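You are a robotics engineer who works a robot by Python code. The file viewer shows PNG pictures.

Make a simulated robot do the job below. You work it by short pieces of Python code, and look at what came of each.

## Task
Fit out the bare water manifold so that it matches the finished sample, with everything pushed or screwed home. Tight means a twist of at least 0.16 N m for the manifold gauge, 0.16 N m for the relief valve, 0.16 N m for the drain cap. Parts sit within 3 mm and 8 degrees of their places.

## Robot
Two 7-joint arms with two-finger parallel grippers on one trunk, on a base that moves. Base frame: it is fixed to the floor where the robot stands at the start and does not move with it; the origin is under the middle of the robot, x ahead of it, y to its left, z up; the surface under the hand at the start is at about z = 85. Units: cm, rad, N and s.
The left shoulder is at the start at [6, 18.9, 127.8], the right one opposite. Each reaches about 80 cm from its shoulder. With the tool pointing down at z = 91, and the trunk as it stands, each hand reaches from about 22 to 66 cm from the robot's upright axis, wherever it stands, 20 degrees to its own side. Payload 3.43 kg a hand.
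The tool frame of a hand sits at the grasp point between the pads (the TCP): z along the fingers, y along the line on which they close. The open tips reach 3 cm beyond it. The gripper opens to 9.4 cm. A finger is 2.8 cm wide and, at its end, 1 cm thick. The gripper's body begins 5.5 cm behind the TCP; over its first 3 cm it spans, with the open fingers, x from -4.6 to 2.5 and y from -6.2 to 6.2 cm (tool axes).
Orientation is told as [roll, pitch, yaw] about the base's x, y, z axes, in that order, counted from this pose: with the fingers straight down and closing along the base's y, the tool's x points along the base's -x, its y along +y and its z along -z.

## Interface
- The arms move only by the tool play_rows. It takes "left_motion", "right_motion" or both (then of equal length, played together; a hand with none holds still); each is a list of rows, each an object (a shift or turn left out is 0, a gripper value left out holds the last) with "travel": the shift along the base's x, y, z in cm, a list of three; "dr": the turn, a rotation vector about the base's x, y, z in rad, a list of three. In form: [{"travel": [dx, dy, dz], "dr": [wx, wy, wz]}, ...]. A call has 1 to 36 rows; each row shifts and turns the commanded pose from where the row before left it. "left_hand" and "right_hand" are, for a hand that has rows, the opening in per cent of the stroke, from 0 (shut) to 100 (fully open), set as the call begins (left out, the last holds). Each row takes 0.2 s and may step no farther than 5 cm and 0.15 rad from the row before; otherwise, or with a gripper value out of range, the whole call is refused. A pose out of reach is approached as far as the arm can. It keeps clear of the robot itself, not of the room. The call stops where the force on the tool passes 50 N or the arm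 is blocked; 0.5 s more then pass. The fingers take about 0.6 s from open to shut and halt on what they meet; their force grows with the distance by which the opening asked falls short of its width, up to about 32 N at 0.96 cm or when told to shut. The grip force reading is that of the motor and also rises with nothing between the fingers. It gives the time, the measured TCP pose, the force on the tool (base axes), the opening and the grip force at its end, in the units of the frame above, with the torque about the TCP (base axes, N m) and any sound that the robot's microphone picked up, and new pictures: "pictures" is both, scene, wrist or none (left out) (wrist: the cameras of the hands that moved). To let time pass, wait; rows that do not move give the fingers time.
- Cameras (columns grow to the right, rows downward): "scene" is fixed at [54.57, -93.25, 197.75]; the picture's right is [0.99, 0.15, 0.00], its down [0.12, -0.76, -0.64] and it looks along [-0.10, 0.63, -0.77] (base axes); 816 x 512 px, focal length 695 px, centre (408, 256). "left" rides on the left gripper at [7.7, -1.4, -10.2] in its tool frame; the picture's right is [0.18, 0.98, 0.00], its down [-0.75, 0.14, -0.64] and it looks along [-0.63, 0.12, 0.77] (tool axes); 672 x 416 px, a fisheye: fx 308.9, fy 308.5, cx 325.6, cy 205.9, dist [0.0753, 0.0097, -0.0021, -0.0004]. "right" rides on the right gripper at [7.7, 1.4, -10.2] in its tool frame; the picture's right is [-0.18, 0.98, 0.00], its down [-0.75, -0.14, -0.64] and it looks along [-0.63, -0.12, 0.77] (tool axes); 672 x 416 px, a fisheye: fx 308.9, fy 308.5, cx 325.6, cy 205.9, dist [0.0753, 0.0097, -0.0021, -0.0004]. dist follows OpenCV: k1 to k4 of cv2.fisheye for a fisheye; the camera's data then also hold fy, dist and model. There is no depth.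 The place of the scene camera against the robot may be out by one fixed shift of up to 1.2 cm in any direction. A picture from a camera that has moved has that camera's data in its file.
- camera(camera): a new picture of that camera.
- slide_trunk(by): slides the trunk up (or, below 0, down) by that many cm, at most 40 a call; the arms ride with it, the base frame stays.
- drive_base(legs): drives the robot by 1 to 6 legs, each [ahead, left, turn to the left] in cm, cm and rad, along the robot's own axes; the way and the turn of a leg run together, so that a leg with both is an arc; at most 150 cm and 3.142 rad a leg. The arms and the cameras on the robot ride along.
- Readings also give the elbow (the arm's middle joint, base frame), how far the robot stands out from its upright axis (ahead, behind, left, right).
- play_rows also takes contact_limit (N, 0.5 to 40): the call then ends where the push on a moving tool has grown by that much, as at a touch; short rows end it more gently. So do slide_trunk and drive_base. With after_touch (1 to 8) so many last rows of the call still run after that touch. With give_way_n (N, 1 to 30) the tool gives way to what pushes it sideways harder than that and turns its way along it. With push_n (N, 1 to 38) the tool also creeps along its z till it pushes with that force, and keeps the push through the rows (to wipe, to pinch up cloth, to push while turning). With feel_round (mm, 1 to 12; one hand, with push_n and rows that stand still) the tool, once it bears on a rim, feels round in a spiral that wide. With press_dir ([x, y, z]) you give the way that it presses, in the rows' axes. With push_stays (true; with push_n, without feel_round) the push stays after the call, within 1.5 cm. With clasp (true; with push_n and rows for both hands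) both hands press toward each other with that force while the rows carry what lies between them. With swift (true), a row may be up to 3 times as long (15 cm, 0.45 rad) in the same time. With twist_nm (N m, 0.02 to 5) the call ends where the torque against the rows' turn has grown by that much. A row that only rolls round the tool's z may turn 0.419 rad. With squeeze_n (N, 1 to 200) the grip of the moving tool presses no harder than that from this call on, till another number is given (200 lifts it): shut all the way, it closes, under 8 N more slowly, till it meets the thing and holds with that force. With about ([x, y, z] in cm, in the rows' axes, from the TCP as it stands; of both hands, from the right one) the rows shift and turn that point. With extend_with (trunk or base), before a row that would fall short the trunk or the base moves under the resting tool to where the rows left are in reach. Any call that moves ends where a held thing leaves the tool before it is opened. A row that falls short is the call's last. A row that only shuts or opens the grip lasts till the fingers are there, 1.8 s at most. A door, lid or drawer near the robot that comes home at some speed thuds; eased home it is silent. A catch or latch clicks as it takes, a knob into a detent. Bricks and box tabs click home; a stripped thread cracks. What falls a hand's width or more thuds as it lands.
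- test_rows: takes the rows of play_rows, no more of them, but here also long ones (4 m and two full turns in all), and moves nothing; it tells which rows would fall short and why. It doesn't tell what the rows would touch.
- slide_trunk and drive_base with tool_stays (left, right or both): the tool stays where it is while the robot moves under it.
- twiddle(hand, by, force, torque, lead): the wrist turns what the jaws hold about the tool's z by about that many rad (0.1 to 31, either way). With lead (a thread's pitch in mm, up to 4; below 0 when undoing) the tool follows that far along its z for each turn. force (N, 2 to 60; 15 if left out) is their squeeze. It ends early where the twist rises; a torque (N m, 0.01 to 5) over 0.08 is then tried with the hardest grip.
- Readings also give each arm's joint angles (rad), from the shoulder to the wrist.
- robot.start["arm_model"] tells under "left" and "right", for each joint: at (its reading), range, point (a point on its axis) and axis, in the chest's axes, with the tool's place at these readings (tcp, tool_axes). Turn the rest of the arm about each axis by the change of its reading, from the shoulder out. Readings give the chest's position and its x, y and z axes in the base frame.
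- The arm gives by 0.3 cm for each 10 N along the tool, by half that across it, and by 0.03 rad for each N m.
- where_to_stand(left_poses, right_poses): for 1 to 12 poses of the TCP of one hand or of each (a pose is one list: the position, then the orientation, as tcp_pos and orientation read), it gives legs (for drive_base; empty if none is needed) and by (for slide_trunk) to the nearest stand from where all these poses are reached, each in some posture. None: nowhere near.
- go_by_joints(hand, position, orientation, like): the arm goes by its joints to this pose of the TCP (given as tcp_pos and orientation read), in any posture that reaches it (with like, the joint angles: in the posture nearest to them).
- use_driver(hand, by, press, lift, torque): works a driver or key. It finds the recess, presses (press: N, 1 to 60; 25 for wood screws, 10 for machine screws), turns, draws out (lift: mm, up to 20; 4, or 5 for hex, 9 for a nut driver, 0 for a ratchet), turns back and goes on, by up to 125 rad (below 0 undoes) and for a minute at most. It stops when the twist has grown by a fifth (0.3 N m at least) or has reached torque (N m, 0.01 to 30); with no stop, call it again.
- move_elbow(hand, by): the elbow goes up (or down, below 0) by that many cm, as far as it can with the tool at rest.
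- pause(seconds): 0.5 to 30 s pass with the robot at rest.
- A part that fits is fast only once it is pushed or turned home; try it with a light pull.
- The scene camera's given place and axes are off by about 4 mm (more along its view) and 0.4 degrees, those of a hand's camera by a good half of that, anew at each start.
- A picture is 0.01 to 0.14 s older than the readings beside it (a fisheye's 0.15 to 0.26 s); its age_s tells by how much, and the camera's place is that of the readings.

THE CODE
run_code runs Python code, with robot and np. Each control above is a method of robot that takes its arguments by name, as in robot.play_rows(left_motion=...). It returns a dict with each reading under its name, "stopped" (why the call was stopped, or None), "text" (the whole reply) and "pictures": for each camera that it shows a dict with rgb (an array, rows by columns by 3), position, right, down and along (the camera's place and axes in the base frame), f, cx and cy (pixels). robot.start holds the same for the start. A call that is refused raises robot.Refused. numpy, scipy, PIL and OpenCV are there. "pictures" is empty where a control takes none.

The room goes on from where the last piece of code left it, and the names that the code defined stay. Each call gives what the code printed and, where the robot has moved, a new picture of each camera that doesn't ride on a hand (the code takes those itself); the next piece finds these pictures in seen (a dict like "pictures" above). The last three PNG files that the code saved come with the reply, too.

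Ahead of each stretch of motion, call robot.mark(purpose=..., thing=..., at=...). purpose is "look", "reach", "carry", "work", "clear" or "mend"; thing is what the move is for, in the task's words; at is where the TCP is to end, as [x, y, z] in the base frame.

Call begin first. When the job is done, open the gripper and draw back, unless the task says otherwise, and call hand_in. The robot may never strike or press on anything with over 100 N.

Request:
begin()

```text
The code runs in /workdir/runs/start0.
time_s: 0.0
left_tcp_pos: [33.98, 8.36, 110.86]
left_orientation: [-0.001, 0.003, 0.001]
left_force: [0.3, 0.2, 0.1]
left_moment: [0.0, 0.01, -0.02]
left_width: 9.4
left_finger_force: 0.0
left_joint angles: [-0.36, 0.176, 0.459, 2.058, 0.0, 0.449, 0.36]
left_elbow: [20.07, 13.77, 153.91]
right_tcp_pos: [34.7, -22.8, 111.53]
right_orientation: [0.0, 0.003, 0.0]
right_force: [-0.3, 0.4, 0.3]
right_moment: [-0.01, 0.05, -0.01]
right_width: 9.41
right_finger_force: 0.1
right_joint angles: [0.133, 0.234, 0.281, 2.206, 0.0, 0.422, -0.133]
right_elbow: [20.26, -20.64, 155.08]
trunk travel left (down, up): [-85.0, 14.0]
robot x, y, heading: [-0.28, -0.21, -0.001]
stands out: [39.2, 23.0, 27.3, 28.9]
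chest position: [0.13, -0.06, 127.75]
chest axes: [[1.0, 0.0, -0.0011], [0.0, 1.0, 0.0004], [0.0011, -0.0004, 1.0]]
at 0 s; pictures: scene
```

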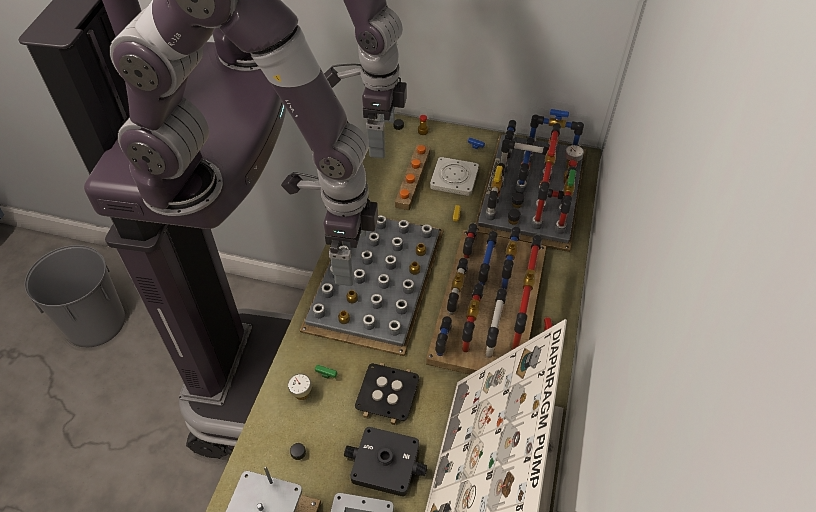

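```python
from PIL import Image
import cv2, json
print({k:(v if k not in('pictures','text') else '..') for k,v in robot.start.items()})
def save(p,name,box=None,s=1):
    im=Image.fromarray(p['rgb'] if isinstance(p,dict) else p)
    if box: im=im.crop(box)
    if s!=1: im=im.resize((int(im.width*s),int(im.height*s)),Image.LANCZOS)
    im.save(name)
P={}
for c in ['scene','left','right']:
    r=robot.camera(camera=c); P[c]=r['pictures'][c]
    print({k:v for k,v in P[c].items() if k!='rgb'})
save(P['scene'],'s.png',(380,90,620,380),4)
save(P['left'],'l.png',None,2);save(P['right'],'r.png',None,2)
```

```text
{'stopped': None, 'text': '..', 'time_s': 0.0, 'left_tcp_pos': [33.98, 8.36, 110.86], 'left_orientation': [-0.001, 0.003, 0.001], 'left_force': [0.3, 0.2, 0.1], 'left_moment': [0.0, 0.01, -0.02], 'left_width': 9.4, 'left_finger_force': 0.0, 'left_joint angles': [-0.36, 0.176, 0.459, 2.058, 0.0, 0.449, 0.36], 'left_elbow': [20.07, 13.77, 153.91], 'right_tcp_pos': [34.7, -22.8, 111.53], 'right_orientation': [0.0, 0.003, 0.0], 'right_force': [-0.3, 0.4, 0.3], 'right_moment': [-0.01, 0.05, -0.01], 'right_width': 9.41, 'right_finger_force': 0.1, 'right_joint angles': [0.133, 0.234, 0.281, 2.206, 0.0, 0.422, -0.133], 'right_elbow': [20.26, -20.64, 155.08], 'trunk travel left (down, up)': [-85.0, 14.0], 'robot x, y, heading': [-0.28, -0.21, -0.001], 'stands out': [39.2, 23.0, 27.3, 28.9], 'chest position': [0.13, -0.06, 127.75], 'chest axes': [[1.0, 0.0, -0.0011], [0.0, 1.0, 0.0004], [0.0011, -0.0004, 1.0]], 'pictures': '..', 'arm_model': {'left': {'at': [-0.36024, 0.17558, 0.45955, 2.05809, 0.0, 0.44838, 0.36024], 'range': [[-2.25147, 2.25147], [-0.31416, 2.70526], [-0.45379, 1.65806], [0.03491, 2.56563], [-2.86234, 2.86234], [-2.00713, 0.95993], [-3.00197, 3.00197]], 'point':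 [[5.87, 18.93, -9.96], [5.85, 18.94, 0.04], [8.43, 17.96, 15.67], [19.85, 13.66, 26.41], [26.29, 11.24, 20.13], [33.77, 8.42, 3.56], [33.78, 8.42, -3.44]], 'axis': [[-0.0011, 0.0004, 1.0], [0.3525, 0.9358, 0.0], [0.3525, 0.9358, 0.0], [0.3525, 0.9358, 0.0], [-0.4068, 0.1532, 0.9006], [0.3526, 0.9358, 0.0], [-0.0012, 0.0004, 1.0]], 'slides': [False, False, False, False, False, False, False], 'tcp': [33.79, 8.41, -16.94], 'tool_axes': [[-1.0, 0.0, -0.0012], [0.0, 1.0, -0.0004], [0.0012, -0.0004, -1.0]]}, 'right': {'at': [0.13195, 0.23318, 0.28117, 2.2054, 0.0, 0.42185, -0.13195], 'range': [[-2.25147, 2.25147], [-0.31416, 2.70526], [-0.45379, 1.65806], [0.03491, 2.56563], [-2.86234, 2.86234], [-2.00713, 0.95993], [-3.00197, 3.00197]], 'point': [[5.87, -18.84, -9.95], [5.85, -18.83, 0.05], [9.47, -19.31, 15.51], [20.19, -20.73, 27.63], [26.85, -21.61, 21.17], [34.33, -22.61, 4.39], [34.34, -22.61, -2.61]], 'axis': [[0.0011, -0.0004, -1.0], [0.1316, 0.9913, -0.0003], [0.1316, 0.9913, -0.0003], [0.1316, 0.9913, -0.0003], [0.4069, -0.0542, -0.9119], [0.1315, 0.9913, -0.0003], [0.0011, -0.0004, -1.0]], 'slides': [False, False, False, False, False, False, False], 'tcp': [34.36, -22.62, -16.11], 'tool_axes': [[-1.0, -0.0001, -0.0011], [-0.0001, 1.0, -0.0004], [0.0011, -0.0004, -1.0]]}}}
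{'position': array([ 54.57, -93.25, 197.75]), 'right': array([0.988 , 0.1545, 0.    ]), 'down': array([ 0.1193, -0.7627, -0.6356]), 'along': array([-0.0982,  0.628 , -0.772 ]), 'f': 695.2, 'cx': 408.0, 'cy': 256.0, 'age_s': 0.06}
{'position': array([ 26.55,   6.93, 120.78]), 'right': array([-1.825e-01,  9.832e-01,  3.000e-04]), 'down': array([0.7541, 0.1398, 0.6417]), 'along': array([ 0.6309,  0.1174, -0.7669]), 'f': 308.9, 'cx': 325.6, 'cy': 205.9, 'fy': 308.5, 'dist': array([ 0.0753,  0.0097, -0.0021, -0.0004]), 'model': 'fisheye', 'age_s': 0.179}
{'position': array([ 26.9 , -21.13, 121.73]), 'right': array([1.852e-01, 9.827e-01, 7.000e-04]), 'down': array([ 0.7537, -0.1424,  0.6417]), 'along': array([ 0.6306, -0.1182, -0.767 ]), 'f': 308.9, 'cx': 325.6, 'cy': 205.9, 'fy': 308.5, 'dist': array([ 0.0753,  0.0097, -0.0021, -0.0004]), 'model': 'fisheye', 'age_s': 0.171}
at 0 s; pictures: s.png, l.png, r.png
```

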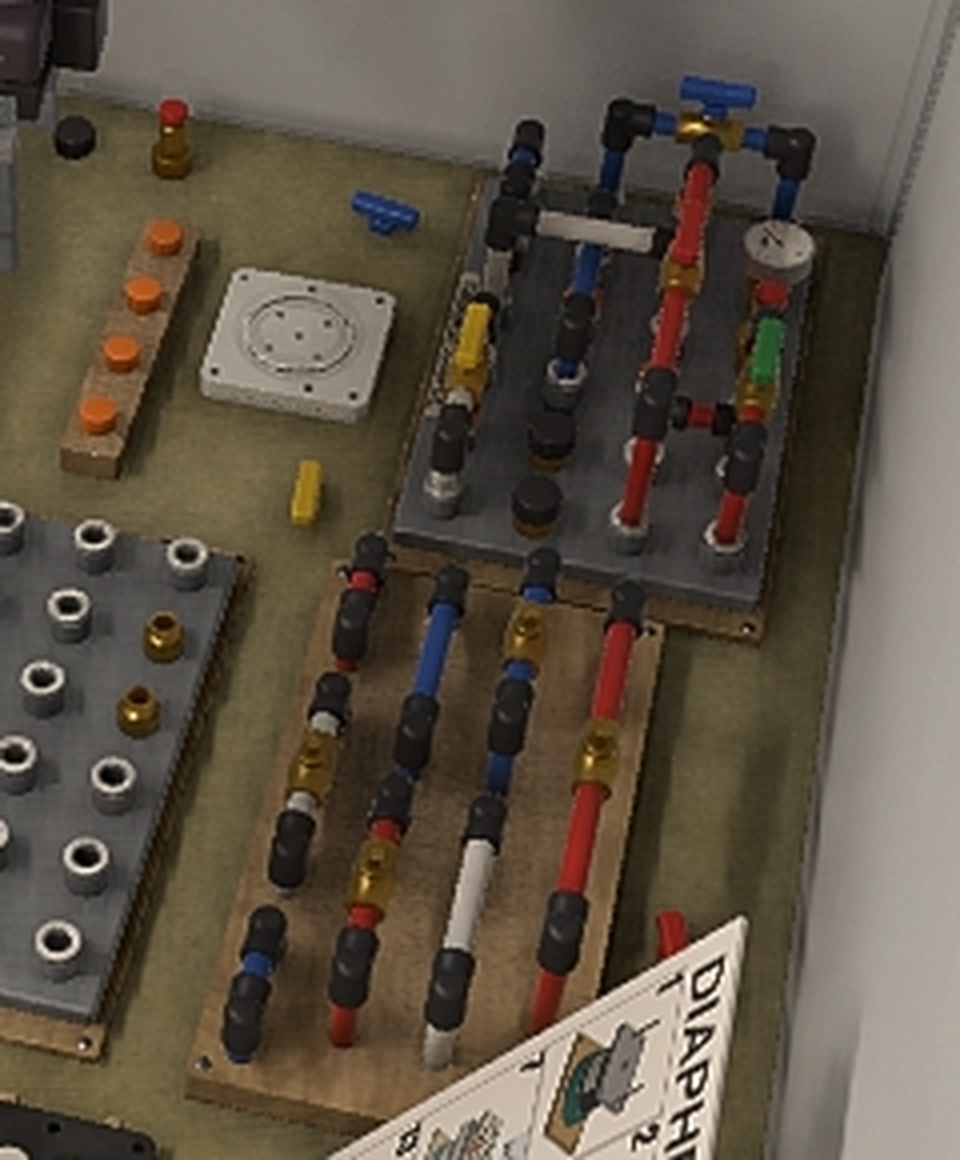

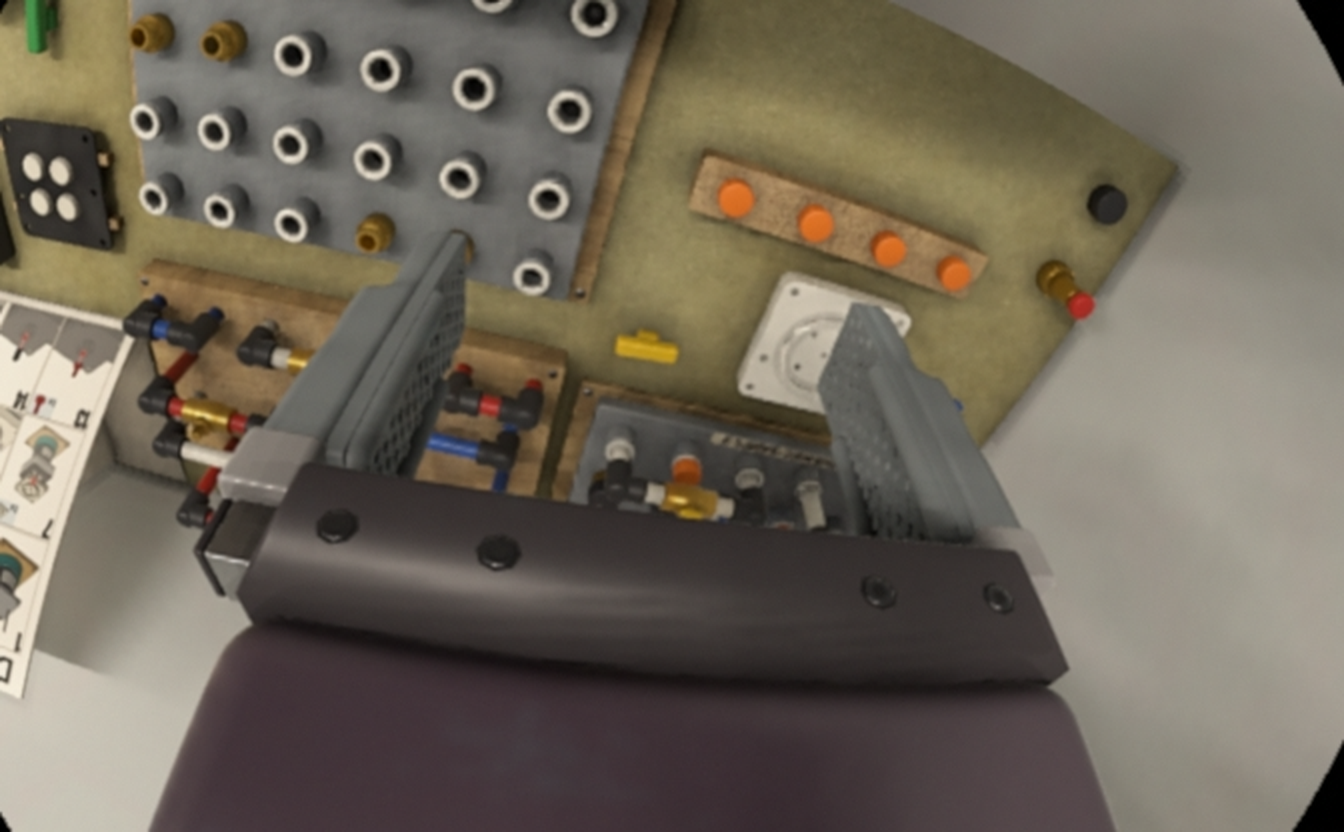

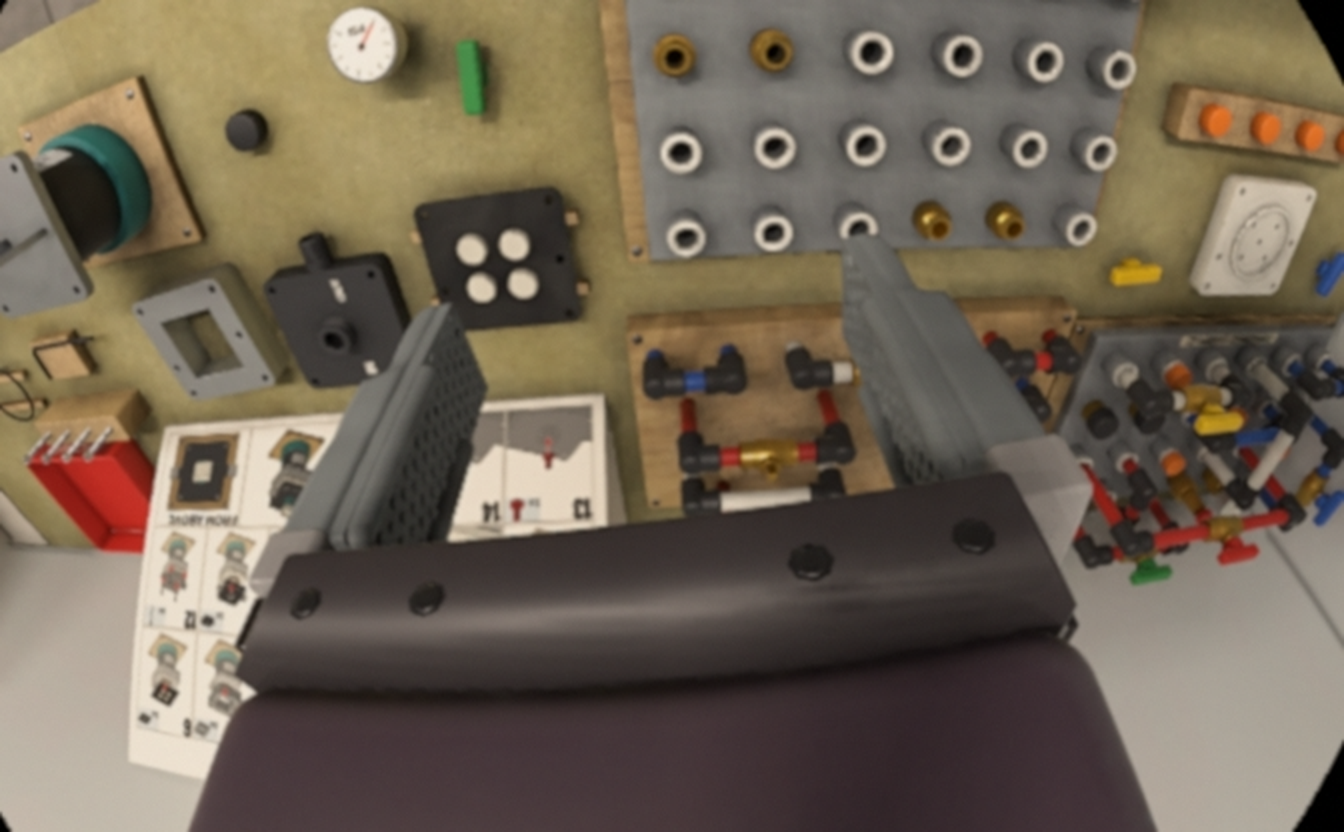

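```python
import time
from scipy.spatial.transform import Rotation as Rot
from scipy.optimize import least_squares
np.set_printoptions(precision=2,suppress=True,linewidth=170)
def ray(p,u,v):
    if p.get('model')=='fisheye':
        x=(u-p['cx'])/p['f'];y=(v-p['cy'])/p['fy'];td=np.hypot(x,y);k=p['dist'];t=td
        for _ in range(20):
            t=t-(t*(1+k[0]*t**2+k[1]*t**4+k[2]*t**6+k[3]*t**8)-td)/(1+3*k[0]*t**2+5*k[1]*t**4+7*k[2]*t**6+9*k[3]*t**8)
        s=np.sin(t)/max(td,1e-9); d=np.array([x*s,y*s,np.cos(t)])
    else:
        d=np.array([(u-p['cx'])/p['f'],(v-p['cy'])/p['f'],1.])
    d=d[0]*np.array(p['right'])+d[1]*np.array(p['down'])+d[2]*np.array(p['along'])
    return d/np.linalg.norm(d)
def proj(p,X):
    X=np.asarray(X,float); d=X-np.array(p['position'])
    x=d@np.array(p['right']);y=d@np.array(p['down']);z=d@np.array(p['along'])
    if p.get('model')=='fisheye':
        r=np.hypot(x,y);t=np.arctan2(r,z);k=p['dist']
        td=t*(1+k[0]*t**2+k[1]*t**4+k[2]*t**6+k[3]*t**8);s=td/np.maximum(r,1e-9)
        return np.stack([p['cx']+p['f']*x*s,p['cy']+p['fy']*y*s],-1)
    return np.stack([p['cx']+p['f']*x/z,p['cy']+p['f']*y/z],-1)
def onz(p,u,v,z):
    d=ray(p,u,v);o=np.array(p['position']);return o+d*(z-o[2])/d[2]
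def tri(obs):
    A=np.zeros((3,3));b=np.zeros(3)
    for p,u,v in obs:
        d=ray(p,u,v);M=np.eye(3)-np.outer(d,d);A+=M;b+=M@np.array(p['position'])
    X=np.linalg.solve(A,b)
    return X,[np.round(proj(p,X)-[u,v],1) for p,u,v in obs]
def multi(c,n=8):
    ps=[robot.camera(camera=c)['pictures'][c] for _ in range(n)]
    p=dict(ps[-1]);p['rgb']=np.mean([q['rgb'].astype(float) for q in ps],0).round().astype(np.uint8);return p
S0=multi('scene',10);L0=multi('left',6);R0=multi('right',6)
def gam(a,g=0.7): return (255*(a/255.)**g).astype(np.uint8)
def zoom(p,name,box,s,grid=10,g=0.75,marks=None):
    a=gam(p['rgb'],g)
    im=Image.fromarray(a).crop(box);im=im.resize((int(im.width*s),int(im.height*s)),Image.BICUBIC);a=np.array(im)
    if grid:
        for u in range(-(-box[0]//grid)*grid,box[2],grid):
            x=int((u-box[0]+.5)*s);cv2.line(a,(x,0),(x,8),(255,255,0),1);cv2.putText(a,str(u),(x-12,20),0,.38,(255,255,0),1)
        for v in range(-(-box[1]//grid)*grid,box[3],grid):
            y=int((v-box[1]+.5)*s);cv2.line(a,(0,y),(8,y),(255,255,0),1);cv2.putText(a,str(v),(10,y+4),0,.38,(255,255,0),1)
    if marks is not None:
        for m in marks:
            cv2.drawMarker(a,(int((m[0]-box[0]+.5)*s),int((m[1]-box[1]+.5)*s)),(255,0,255),cv2.MARKER_CROSS,9,1)
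    Image.fromarray(a).save(name)
zoom(S0,'a.png',(470,100,605,255),8)
zoom(R0,'b.png',(520,145,672,305),7)
zoom(S0,'c.png',(420,215,570,380),7)
```

```text
at 0 s; pictures: a.png, b.png, c.png
```

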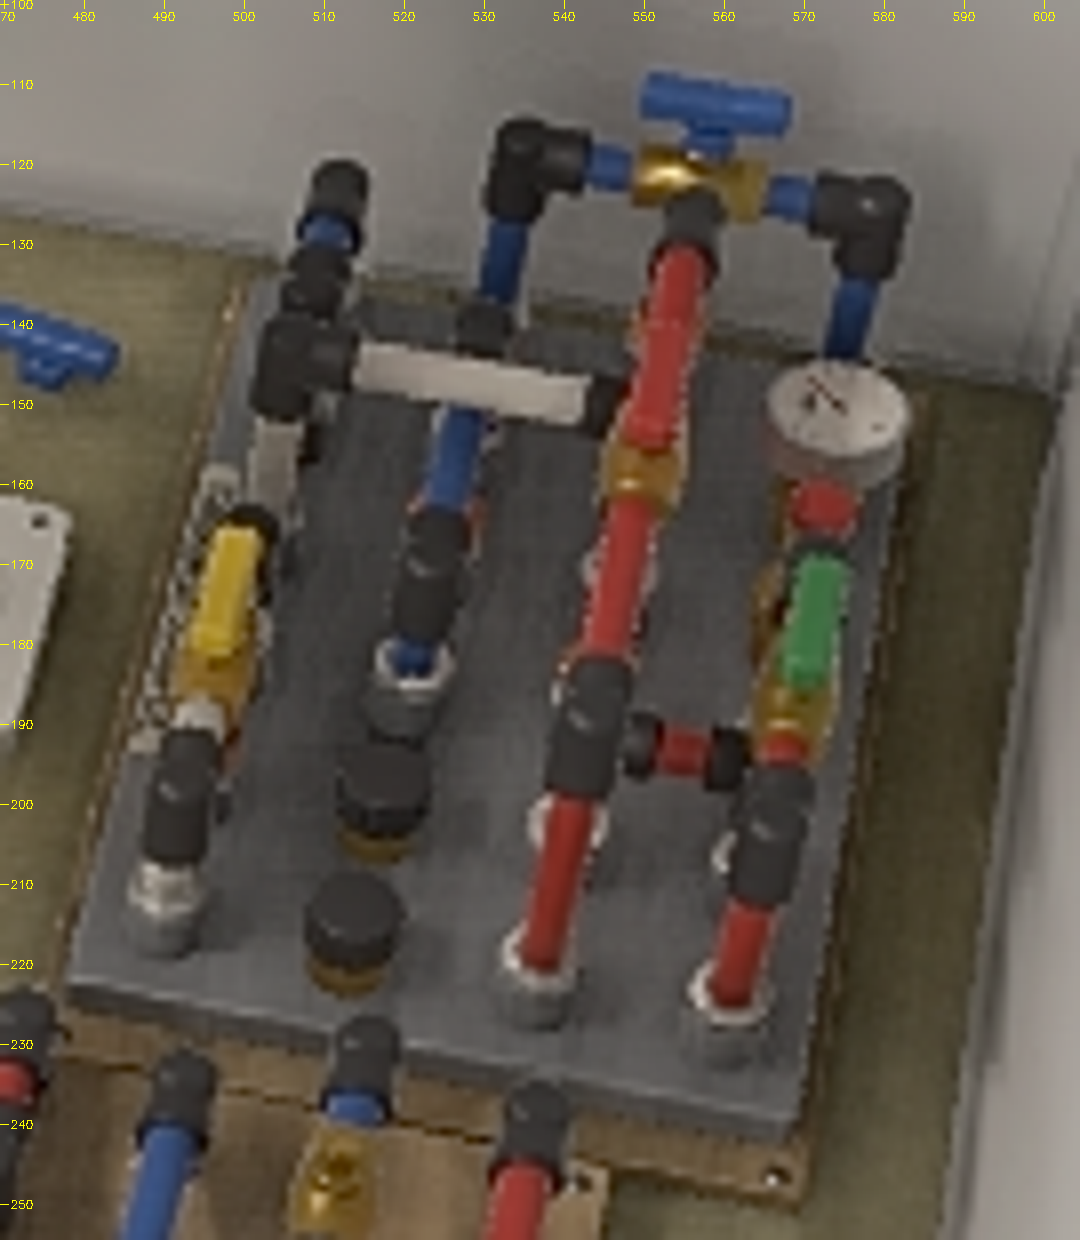

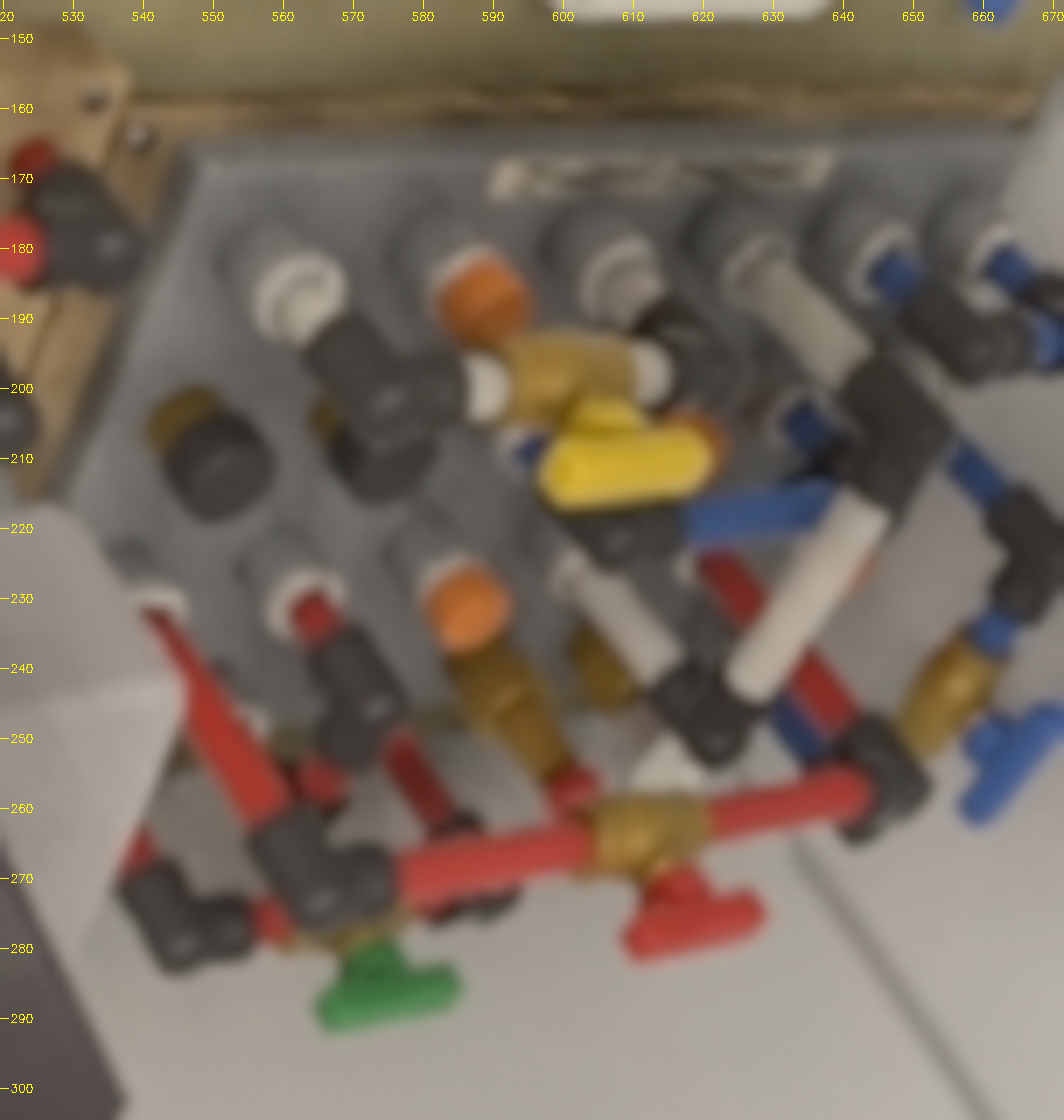

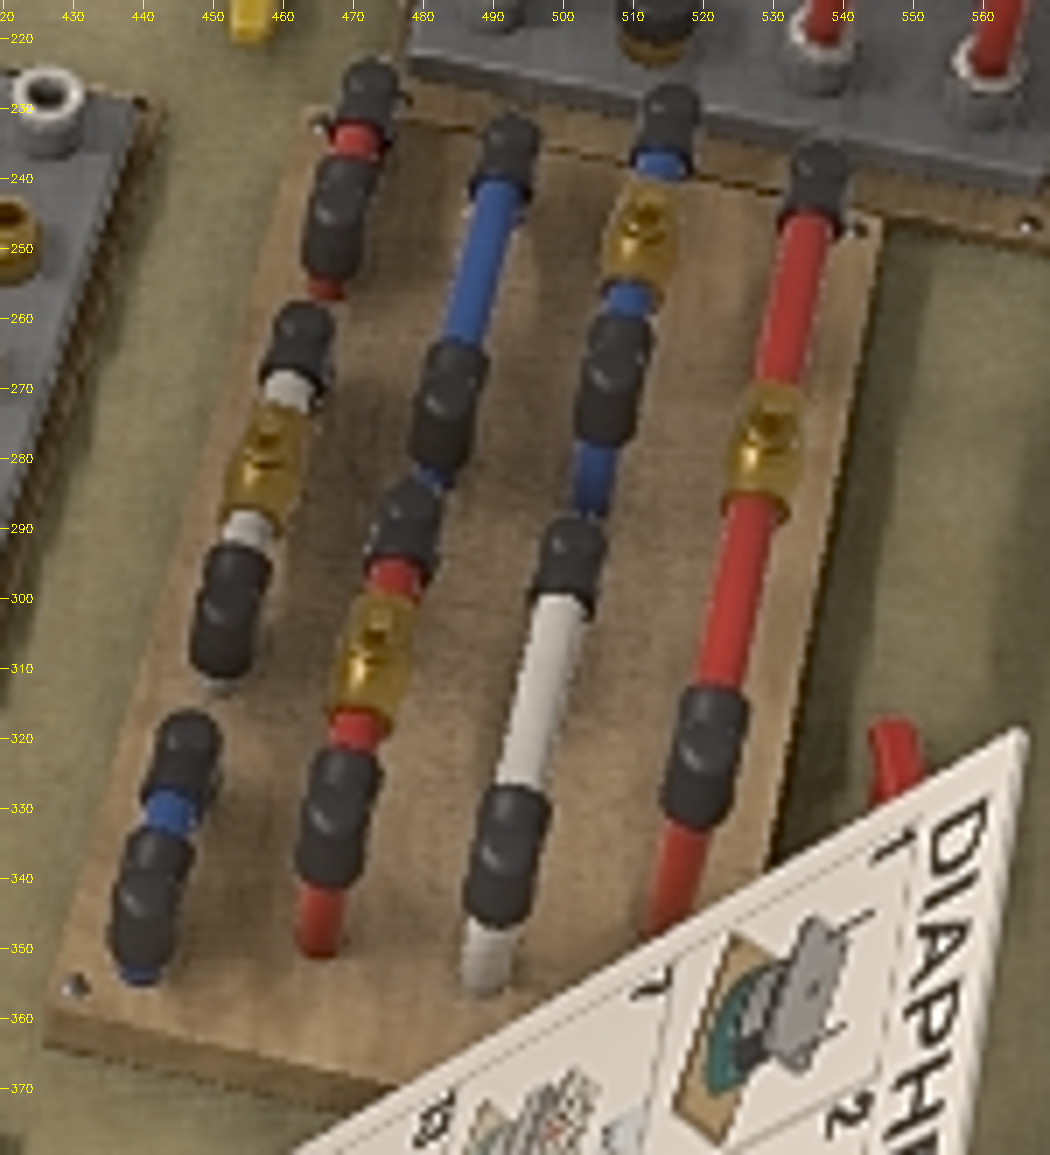

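```python
zoom(S0,'a.png',(295,205,450,360),7)
zoom(R0,'b.png',(290,0,600,150),4.5,grid=20)
zoom(L0,'c.png',(50,0,350,165),4.5,grid=20)
```

```text
at 0 s; pictures: a.png, b.png, c.png
```

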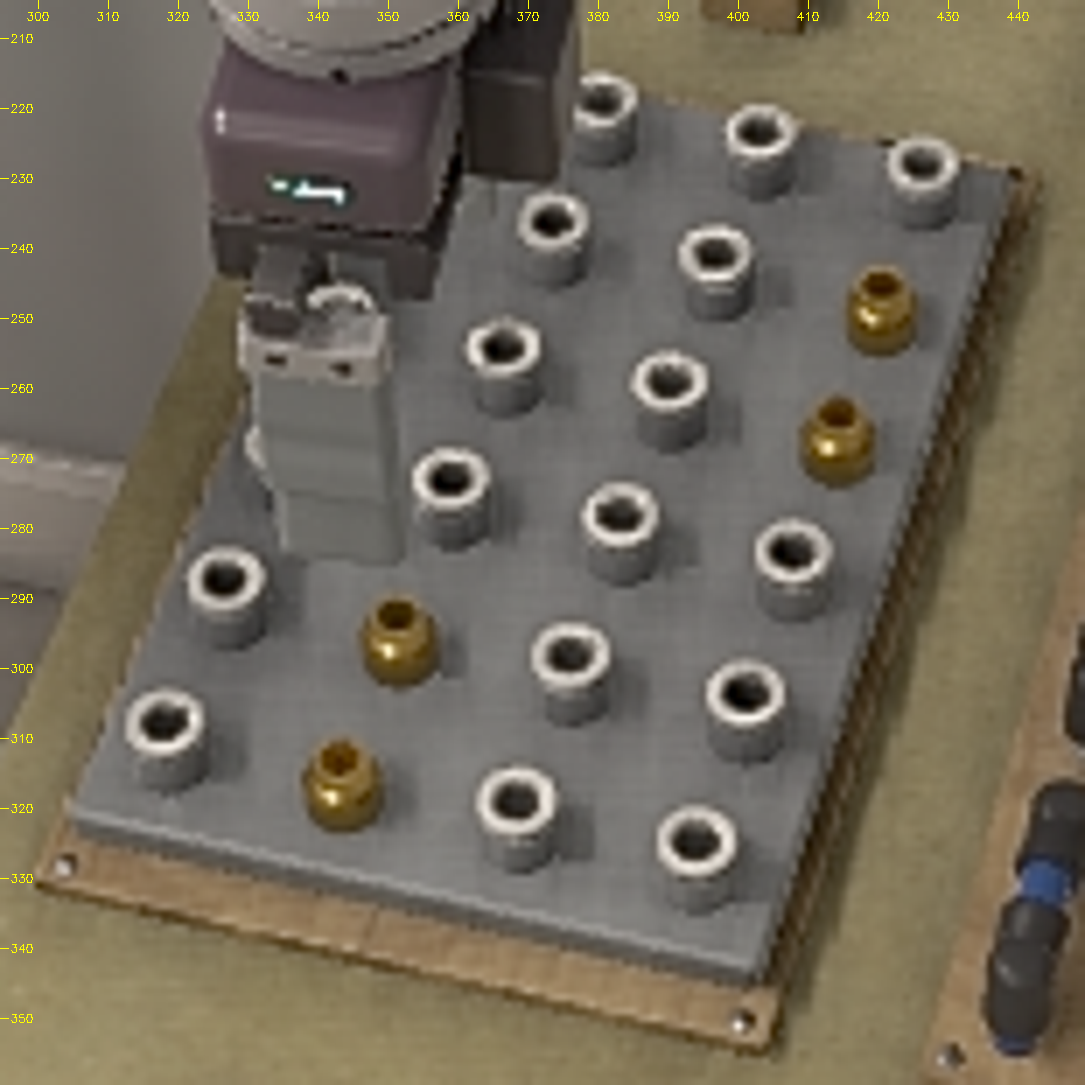

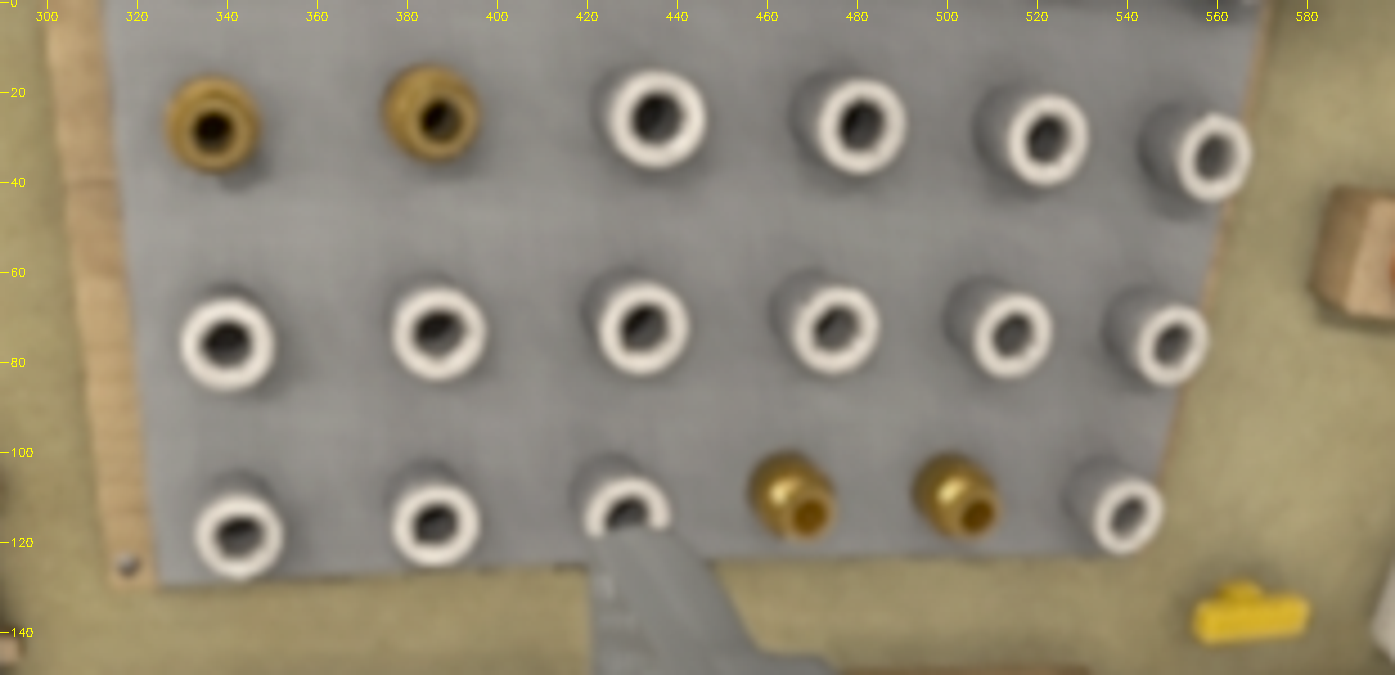

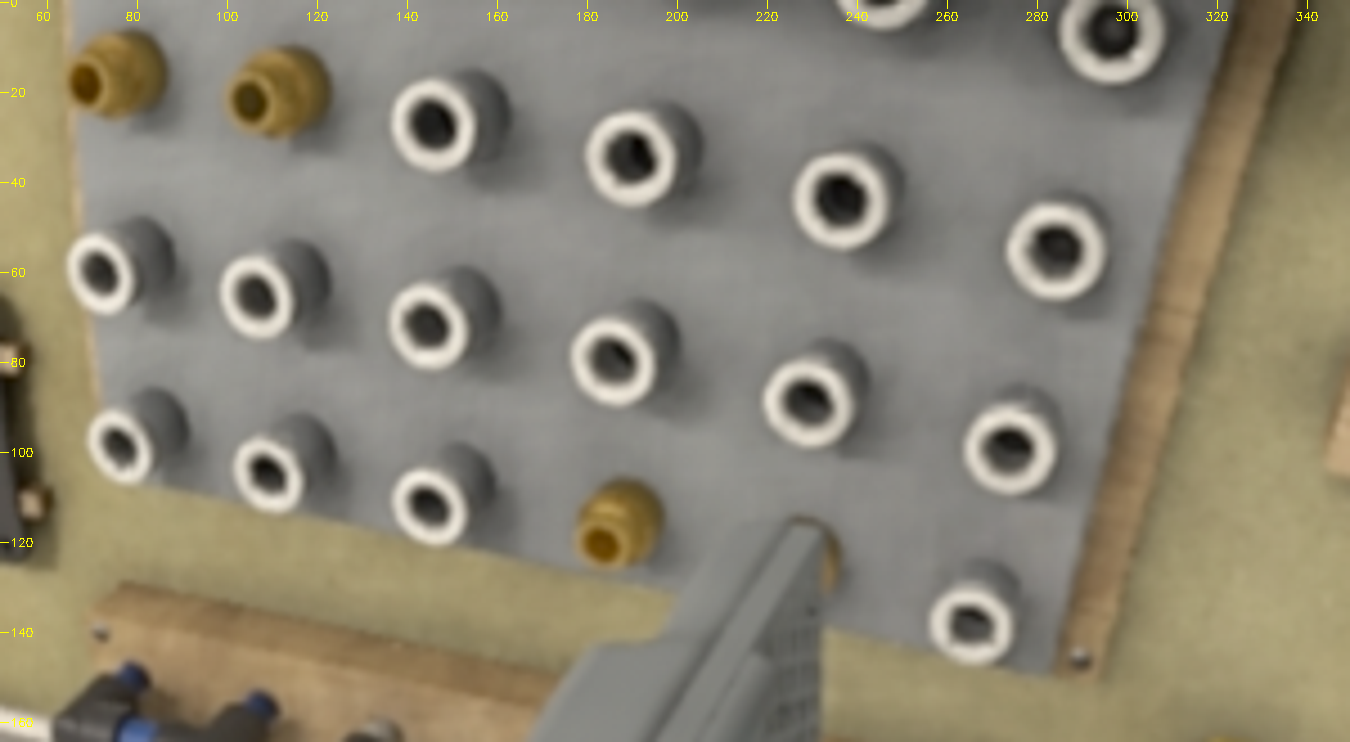

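```python
from scipy.ndimage import map_coordinates
from scipy.optimize import minimize
print(tri([(R0,435.3,26),(L0,146,27.3)]),tri([(R0,340,76),(L0,72,60)]),tri([(R0,540.3,114),(L0,265.4,138)]))
def samp(p,X,ch=None):
    uv=proj(p,X)
    a=p['rgb'].astype(float)
    a=a.mean(2) if ch is None else (a@np.array(ch,float))
    return map_coordinates(a,[uv[...,1],uv[...,0]],order=1,mode='nearest')
def ringfit(p,X0,r=0.85,rin=0.45,rout=1.25,rng=0.5,ch=None):
    a=p['rgb'].astype(float); a=a.mean(2) if ch is None else a@np.array(ch,float)
    a=cv2.GaussianBlur(a,(0,0),0.5)
    th=np.linspace(0,2*np.pi,48,endpoint=False);C=np.stack([np.cos(th),np.sin(th),0*th],1)
    def s(X):
        uv=proj(p,X);return map_coordinates(a,[uv[...,1],uv[...,0]],order=3,mode='nearest',prefilter=False)
    def f(d):
        c=np.array(X0)+[d[0],d[1],0]
        return -(s(c+C*r).mean()+s(c+C*(r+.1)).mean()+s(c+C*(r-.1)).mean()-1.5*s(c+C*rin).mean()-1.5*s(c+C*rout).mean())
    best=min(((f([i,j]),i,j) for i in np.arange(-rng,rng+.01,.125) for j in np.arange(-rng,rng+.01,.125)))
    o=minimize(f,best[1:],method='Nelder-Mead',options=dict(xatol=2e-3,fatol=1e-2,initial_simplex=np.array([best[1:],[best[1]+.1,best[2]],[best[1],best[2]+.1]])))
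    c=np.array(X0)+[o.x[0],o.x[1],0]
    return proj(p,c),c,-o.fun
obsR={(1,2):(435.3,26),(1,3):(481,27.5),(1,4):(522,30.5),(1,5):(559,34.5),(2,0):(340,76),(2,1):(387,73.5),(2,2):(432.5,72.5),(2,3):(475,73),(2,4):(514.5,74),(2,5):(550,76),(3,0):(342.5,118.3),(3,1):(386,116),(3,5):(540.3,114)}
obsL={(1,2):(146,27.3),(1,3):(190,34.5),(1,4):(236.5,44),(1,5):(284,55),(2,0):(72,60),(2,1):(106.5,65),(2,2):(145,71.5),(2,3):(185.7,79.5),(2,4):(229,88.7),(2,5):(274,99),(3,0):(76,98.5),(3,1):(109,104.7),(3,2):(145,112),(3,5):(265.4,138)}
obsS={(0,0):(318,307.5),(0,1):(326.7,287),(1,2):(358.7,272.7),(1,3):(366.5,254),(1,4):(373.5,236),(1,5):(380.5,219),(2,0):(368.3,319),(2,1):(376,298.3),(2,2):(383,278),(2,3):(390.2,259),(2,4):(396.6,240.7),(2,5):(403.2,223.5),(3,0):(394,324.7),(3,1):(401,303.6),(3,2):(407.8,283),(3,5):(426.3,228)}
zt=tri([(R0,435.3,26),(L0,146,27.3)])[0][2]
for p,ob in((R0,obsR),(L0,obsL),(S0,obsS)):
    for k in ob:
        uv,c,sc=ringfit(p,onz(p,*ob[k],zt),rng=.25);ob[k]=uv
for k in obsR:
    if k in obsL:
        X,e=tri([(R0,*obsR[k]),(L0,*obsL[k])]);print(k,X,e,onz(S0,*obsS[k],X[2])-X)
```

```text
(array([ 32.62, -10.8 ,  88.71]), [array([0. , 0.1]), array([-0. , -0.2])]) (array([ 36.58, -21.36,  88.55]), [array([-0. , -0.2]), array([-0. ,  0.1])]) (array([43.98,  3.09, 88.97]), [array([-0. , -0.4]), array([-0. ,  0.5])])
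(1, 2) [ 32.6  -10.79  88.78] [array([0. , 0.2]), array([-0. , -0.2])] [-0.9   0.35  0.  ]
(1, 3) [33.11 -5.79 88.85] [array([0. , 0.2]), array([ 0. , -0.2])] [-0.83  0.29  0.  ]
(1, 4) [33.62 -0.82 88.92] [array([0. , 0.2]), array([ 0. , -0.3])] [-0.81  0.27  0.  ]
(1, 5) [34.11  4.13 89.02] [array([0. , 0.2]), array([ 0. , -0.3])] [-0.7   0.24  0.  ]
(2, 0) [ 36.59 -21.37  88.62] [array([0., 0.]), array([-0. , -0.1])] [-0.95  0.48  0.  ]
(2, 1) [ 37.09 -16.33  88.7 ] [array([ 0., -0.]), array([-0., -0.])] [-0.9  0.4  0. ]
(2, 2) [ 37.59 -11.31  88.79] [array([ 0., -0.]), array([-0., -0.])] [-0.88  0.34  0.  ]
(2, 3) [38.08 -6.32 88.84] [array([0., 0.]), array([ 0., -0.])] [-0.81  0.32  0.  ]
(2, 4) [38.58 -1.35 88.94] [array([0., 0.]), array([ 0., -0.])] [-0.79  0.27  0.  ]
(2, 5) [39.08  3.6  88.99] [array([0., 0.]), array([ 0., -0.])] [-0.77  0.27  0.  ]
(3, 0) [ 41.61 -21.88  88.62] [array([-0. , -0.2]), array([-0. ,  0.2])] [-0.96  0.47 -0.  ]
(3, 1) [ 42.1  -16.86  88.68] [array([-0. , -0.2]), array([-0. ,  0.2])] [-0.9   0.41  0.  ]
(3, 5) [44.04  3.08 88.98] [array([-0. , -0.3]), array([-0. ,  0.3])] [-0.71  0.26  0.  ]
at 0 s; pictures: none, as the robot has not moved
```

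```python
CAL={'left':np.zeros(6),'right':np.zeros(6),'scene':np.zeros(6)}
def cal(p,c,d=None):
    d=CAL[c] if d is None else d
    q=dict(p);R=np.stack([p['right'],p['down'],p['along']],1)
    u,_,vt=np.linalg.svd(R);R=u@vt
    q['position']=np.array(p['position'])+R@d[:3];R2=R@Rot.from_rotvec(d[3:]).as_matrix()
    q['right'],q['down'],q['along']=R2.T;return q
def gp(g,i,j,dz=0):
    c,s=np.cos(g[3]),np.sin(g[3]);a,b=5*(i-1.5),5*(j-2.5)
    return np.array([g[0]+c*a-s*b,g[1]+s*a+c*b,g[2]+dz])
VIEWS=[('right',R0,obsR),('left',L0,obsL),('scene',S0,obsS)]
def bundle():
    global G
    n=len(VIEWS)
    def res(x):
        g=x[:4];D={'left':x[4:10],'right':x[10:16],'scene':x[16:22]};r=[]
        for vi,(c,p,ob) in enumerate(VIEWS):
            e=x[22+6*vi:28+6*vi]
            q=cal(p,c,D[c]+(e if c!='scene' else 0))
            ks=list(ob);X=np.array([gp(g,*k) for k in ks]);r+=list(((proj(q,X)-np.array([ob[k] for k in ks]))/0.2).ravel())
            r+=list(e[:3]/.04)+list(e[3:]/.0015)
        for c in('left','right'): r+=list(D[c][:3]/.15)+list(D[c][3:]/.003)
        r+=list(D['scene'][:3]/.8)+list(D['scene'][3:]/.005)
        return np.array(r)
    x0=np.zeros(22+6*n);x0[:4]=[35.3,-8.6,88.8,-.1]
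    o=least_squares(res,x0,x_scale='jac');x=o.x;G=x[:4].copy()
    CAL['left'],CAL['right'],CAL['scene']=x[4:10].copy(),x[10:16].copy(),x[16:22].copy()
    sd=np.sqrt(np.diag(np.linalg.inv(o.jac.T@o.jac)))
    print('G',np.round(G,4).tolist(),'sd',np.round(sd[:4],4).tolist(),'rms',np.sqrt(np.mean(o.fun**2)))
    for c in CAL: print(c,CAL[c][:3],np.degrees(CAL[c][3:]))
    return x
xb=bundle()
S=cal(S0,'scene');L=cal(L0,'left');R=cal(R0,'right')
zoom(S0,'a.png',(385,105,495,230),9)
zoom(L0,'b.png',(290,60,580,230),5,grid=20)
zoom(R0,'c.png',(90,0,300,110),6,grid=20)
```

```text
G [35.3479, -8.6936, 88.9389, -0.1048] sd [0.1234, 0.1169, 0.1157, 0.0021] rms 0.3238649465187849
left [-0.03  0.06 -0.16] [-0.03 -0.07 -0.03]
right [ 0.04 -0.08  0.13] [-0.07 -0.09  0.01]
scene [0.7  0.11 0.32] [-0.11  0.01 -0.05]
at 0 s; pictures: a.png, b.png, c.png
```

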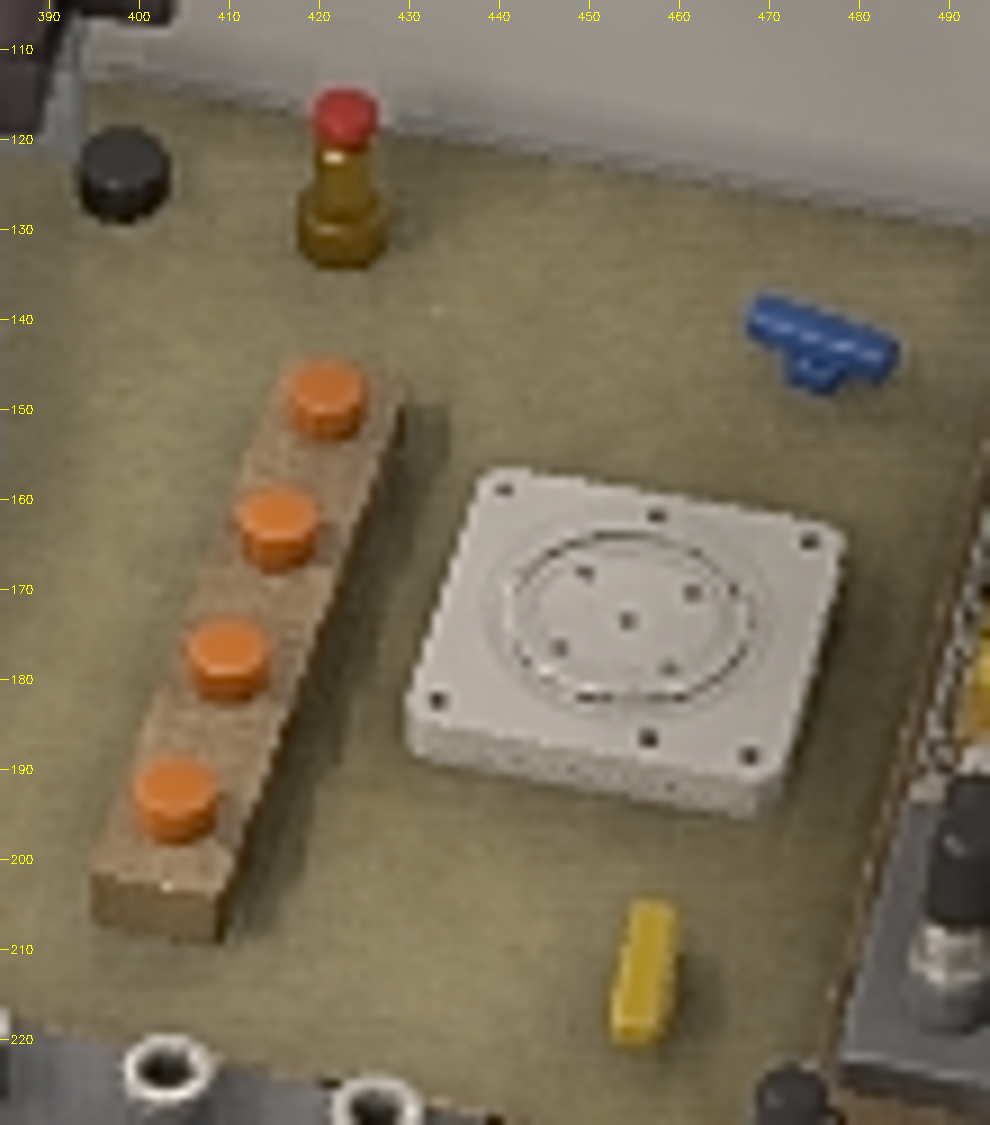

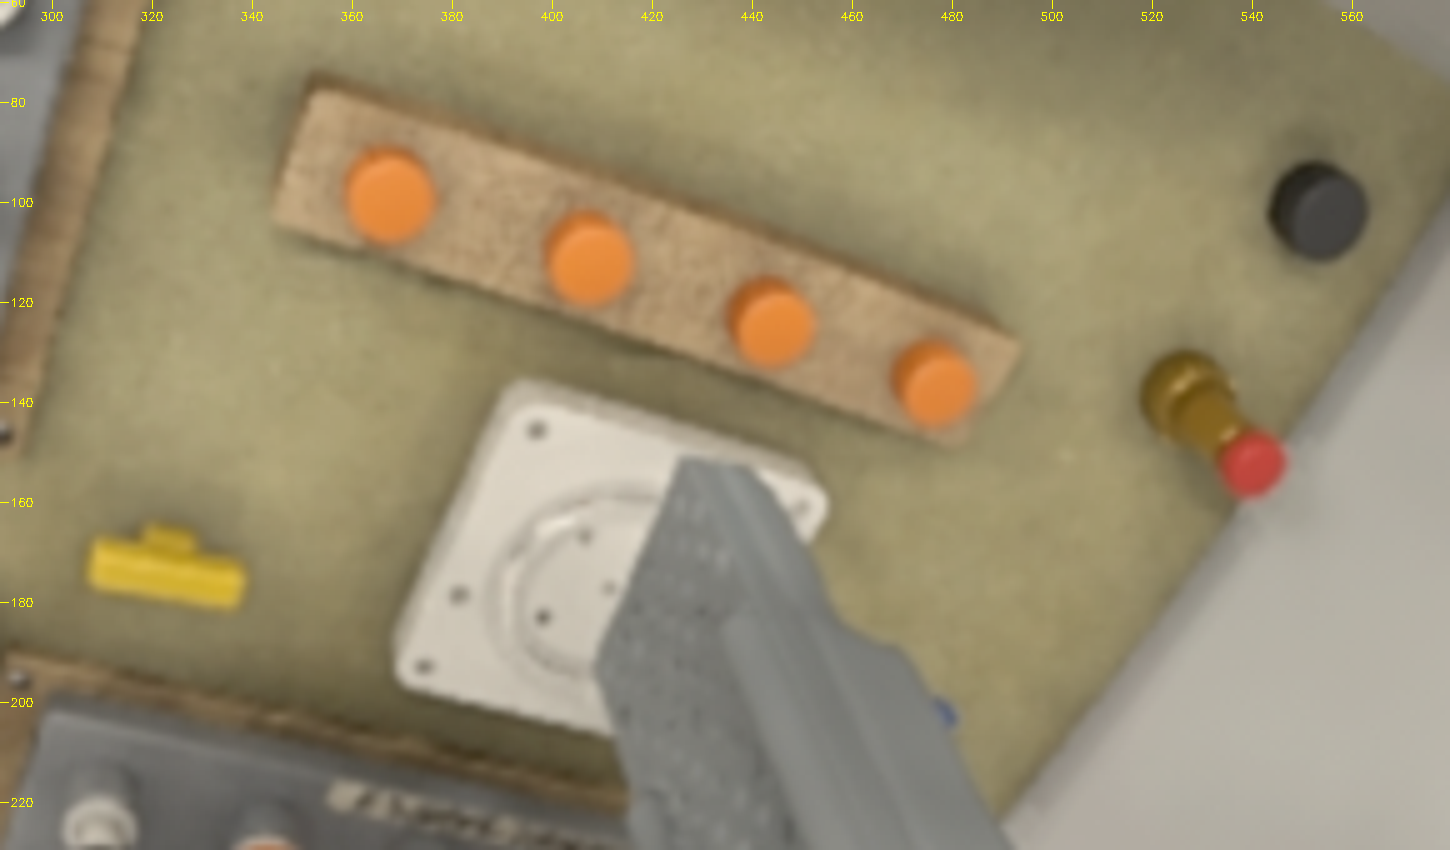

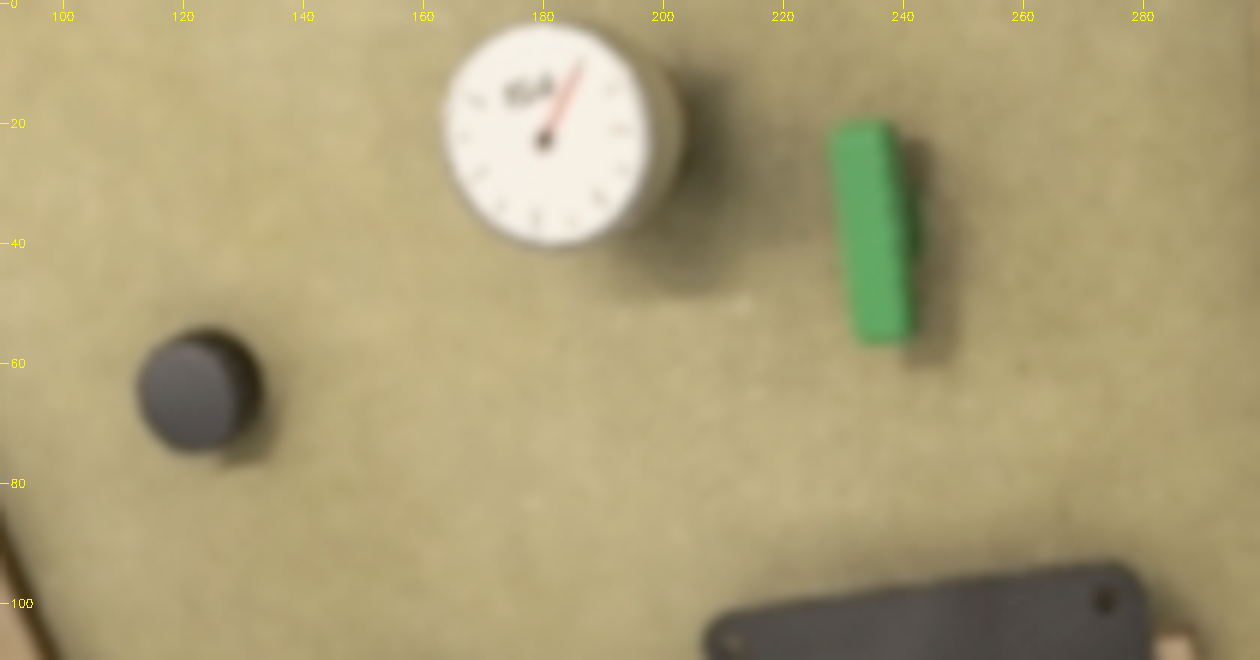

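```python
zoom(S0,'a.png',(275,355,355,470),9)
zoom(R0,'b.png',(305,145,450,270),9)
zoom(L0,'c.png',(50,120,300,280),5.5)
def T(n,*ob):
    X,e=tri(ob);print(n,X,e);return X
T('plug0',(S,404.3,192),(L,367.7,99.8))
T('plug1',(S,409.9,176.7),(L,407.8,112.3))
T('plug2',(S,415.3,161.8),(L,444.5,125))
T('plug3',(S,420.9,147.6),(L,477.3,137.3))
T('capL',(S,398.3,122),(L,554.7,103.3))
T('relief',(S,423,116.8),(L,540.5,152.8))
T('yellow',(S,456.2,211.5),(L,323,176))
T('plate screw',(S,400.7,350.6),(R,318,125.3))
T('rack screw',(S,430.4,355.2),(L,71.8,140))
T('rack screw2',(S,465.4,232.8),(R,533,159))
```

```text
plug0 [37.74 13.72 87.78] [array([-0.1,  0. ]), array([0. , 0.1])]
plug1 [38.22 18.69 87.76] [array([-0.1,  0.1]), array([0.1, 0.2])]
plug2 [38.7  23.65 87.81] [array([-0.1,  0.1]), array([0.1, 0.1])]
plug3 [39.26 28.7  87.73] [array([-0.1,  0.1]), array([0.1, 0.2])]
capL [32.18 38.91 86.06] [array([-0.1,  0.2]), array([0.2, 0.3])]
relief [38.41 38.   89.23] [array([-0. ,  0.1]), array([0.2, 0.2])]
yellow [49.66 10.78 86.62] [array([ 0., -0.]), array([-0. , -0.1])]
plate screw [ 43.31 -25.2   85.55] [array([ 0.1, -0. ]), array([-0.1, -0.1])]
rack screw [ 48.97 -26.26  87.04] [array([-0.3,  0.1]), array([0.2, 0.3])]
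rack screw2 [52.29  4.74 86.94] [array([ 0.1, -0.3]), array([-0.4, -0.1])]
at 0 s; pictures: a.png, b.png, c.png
```

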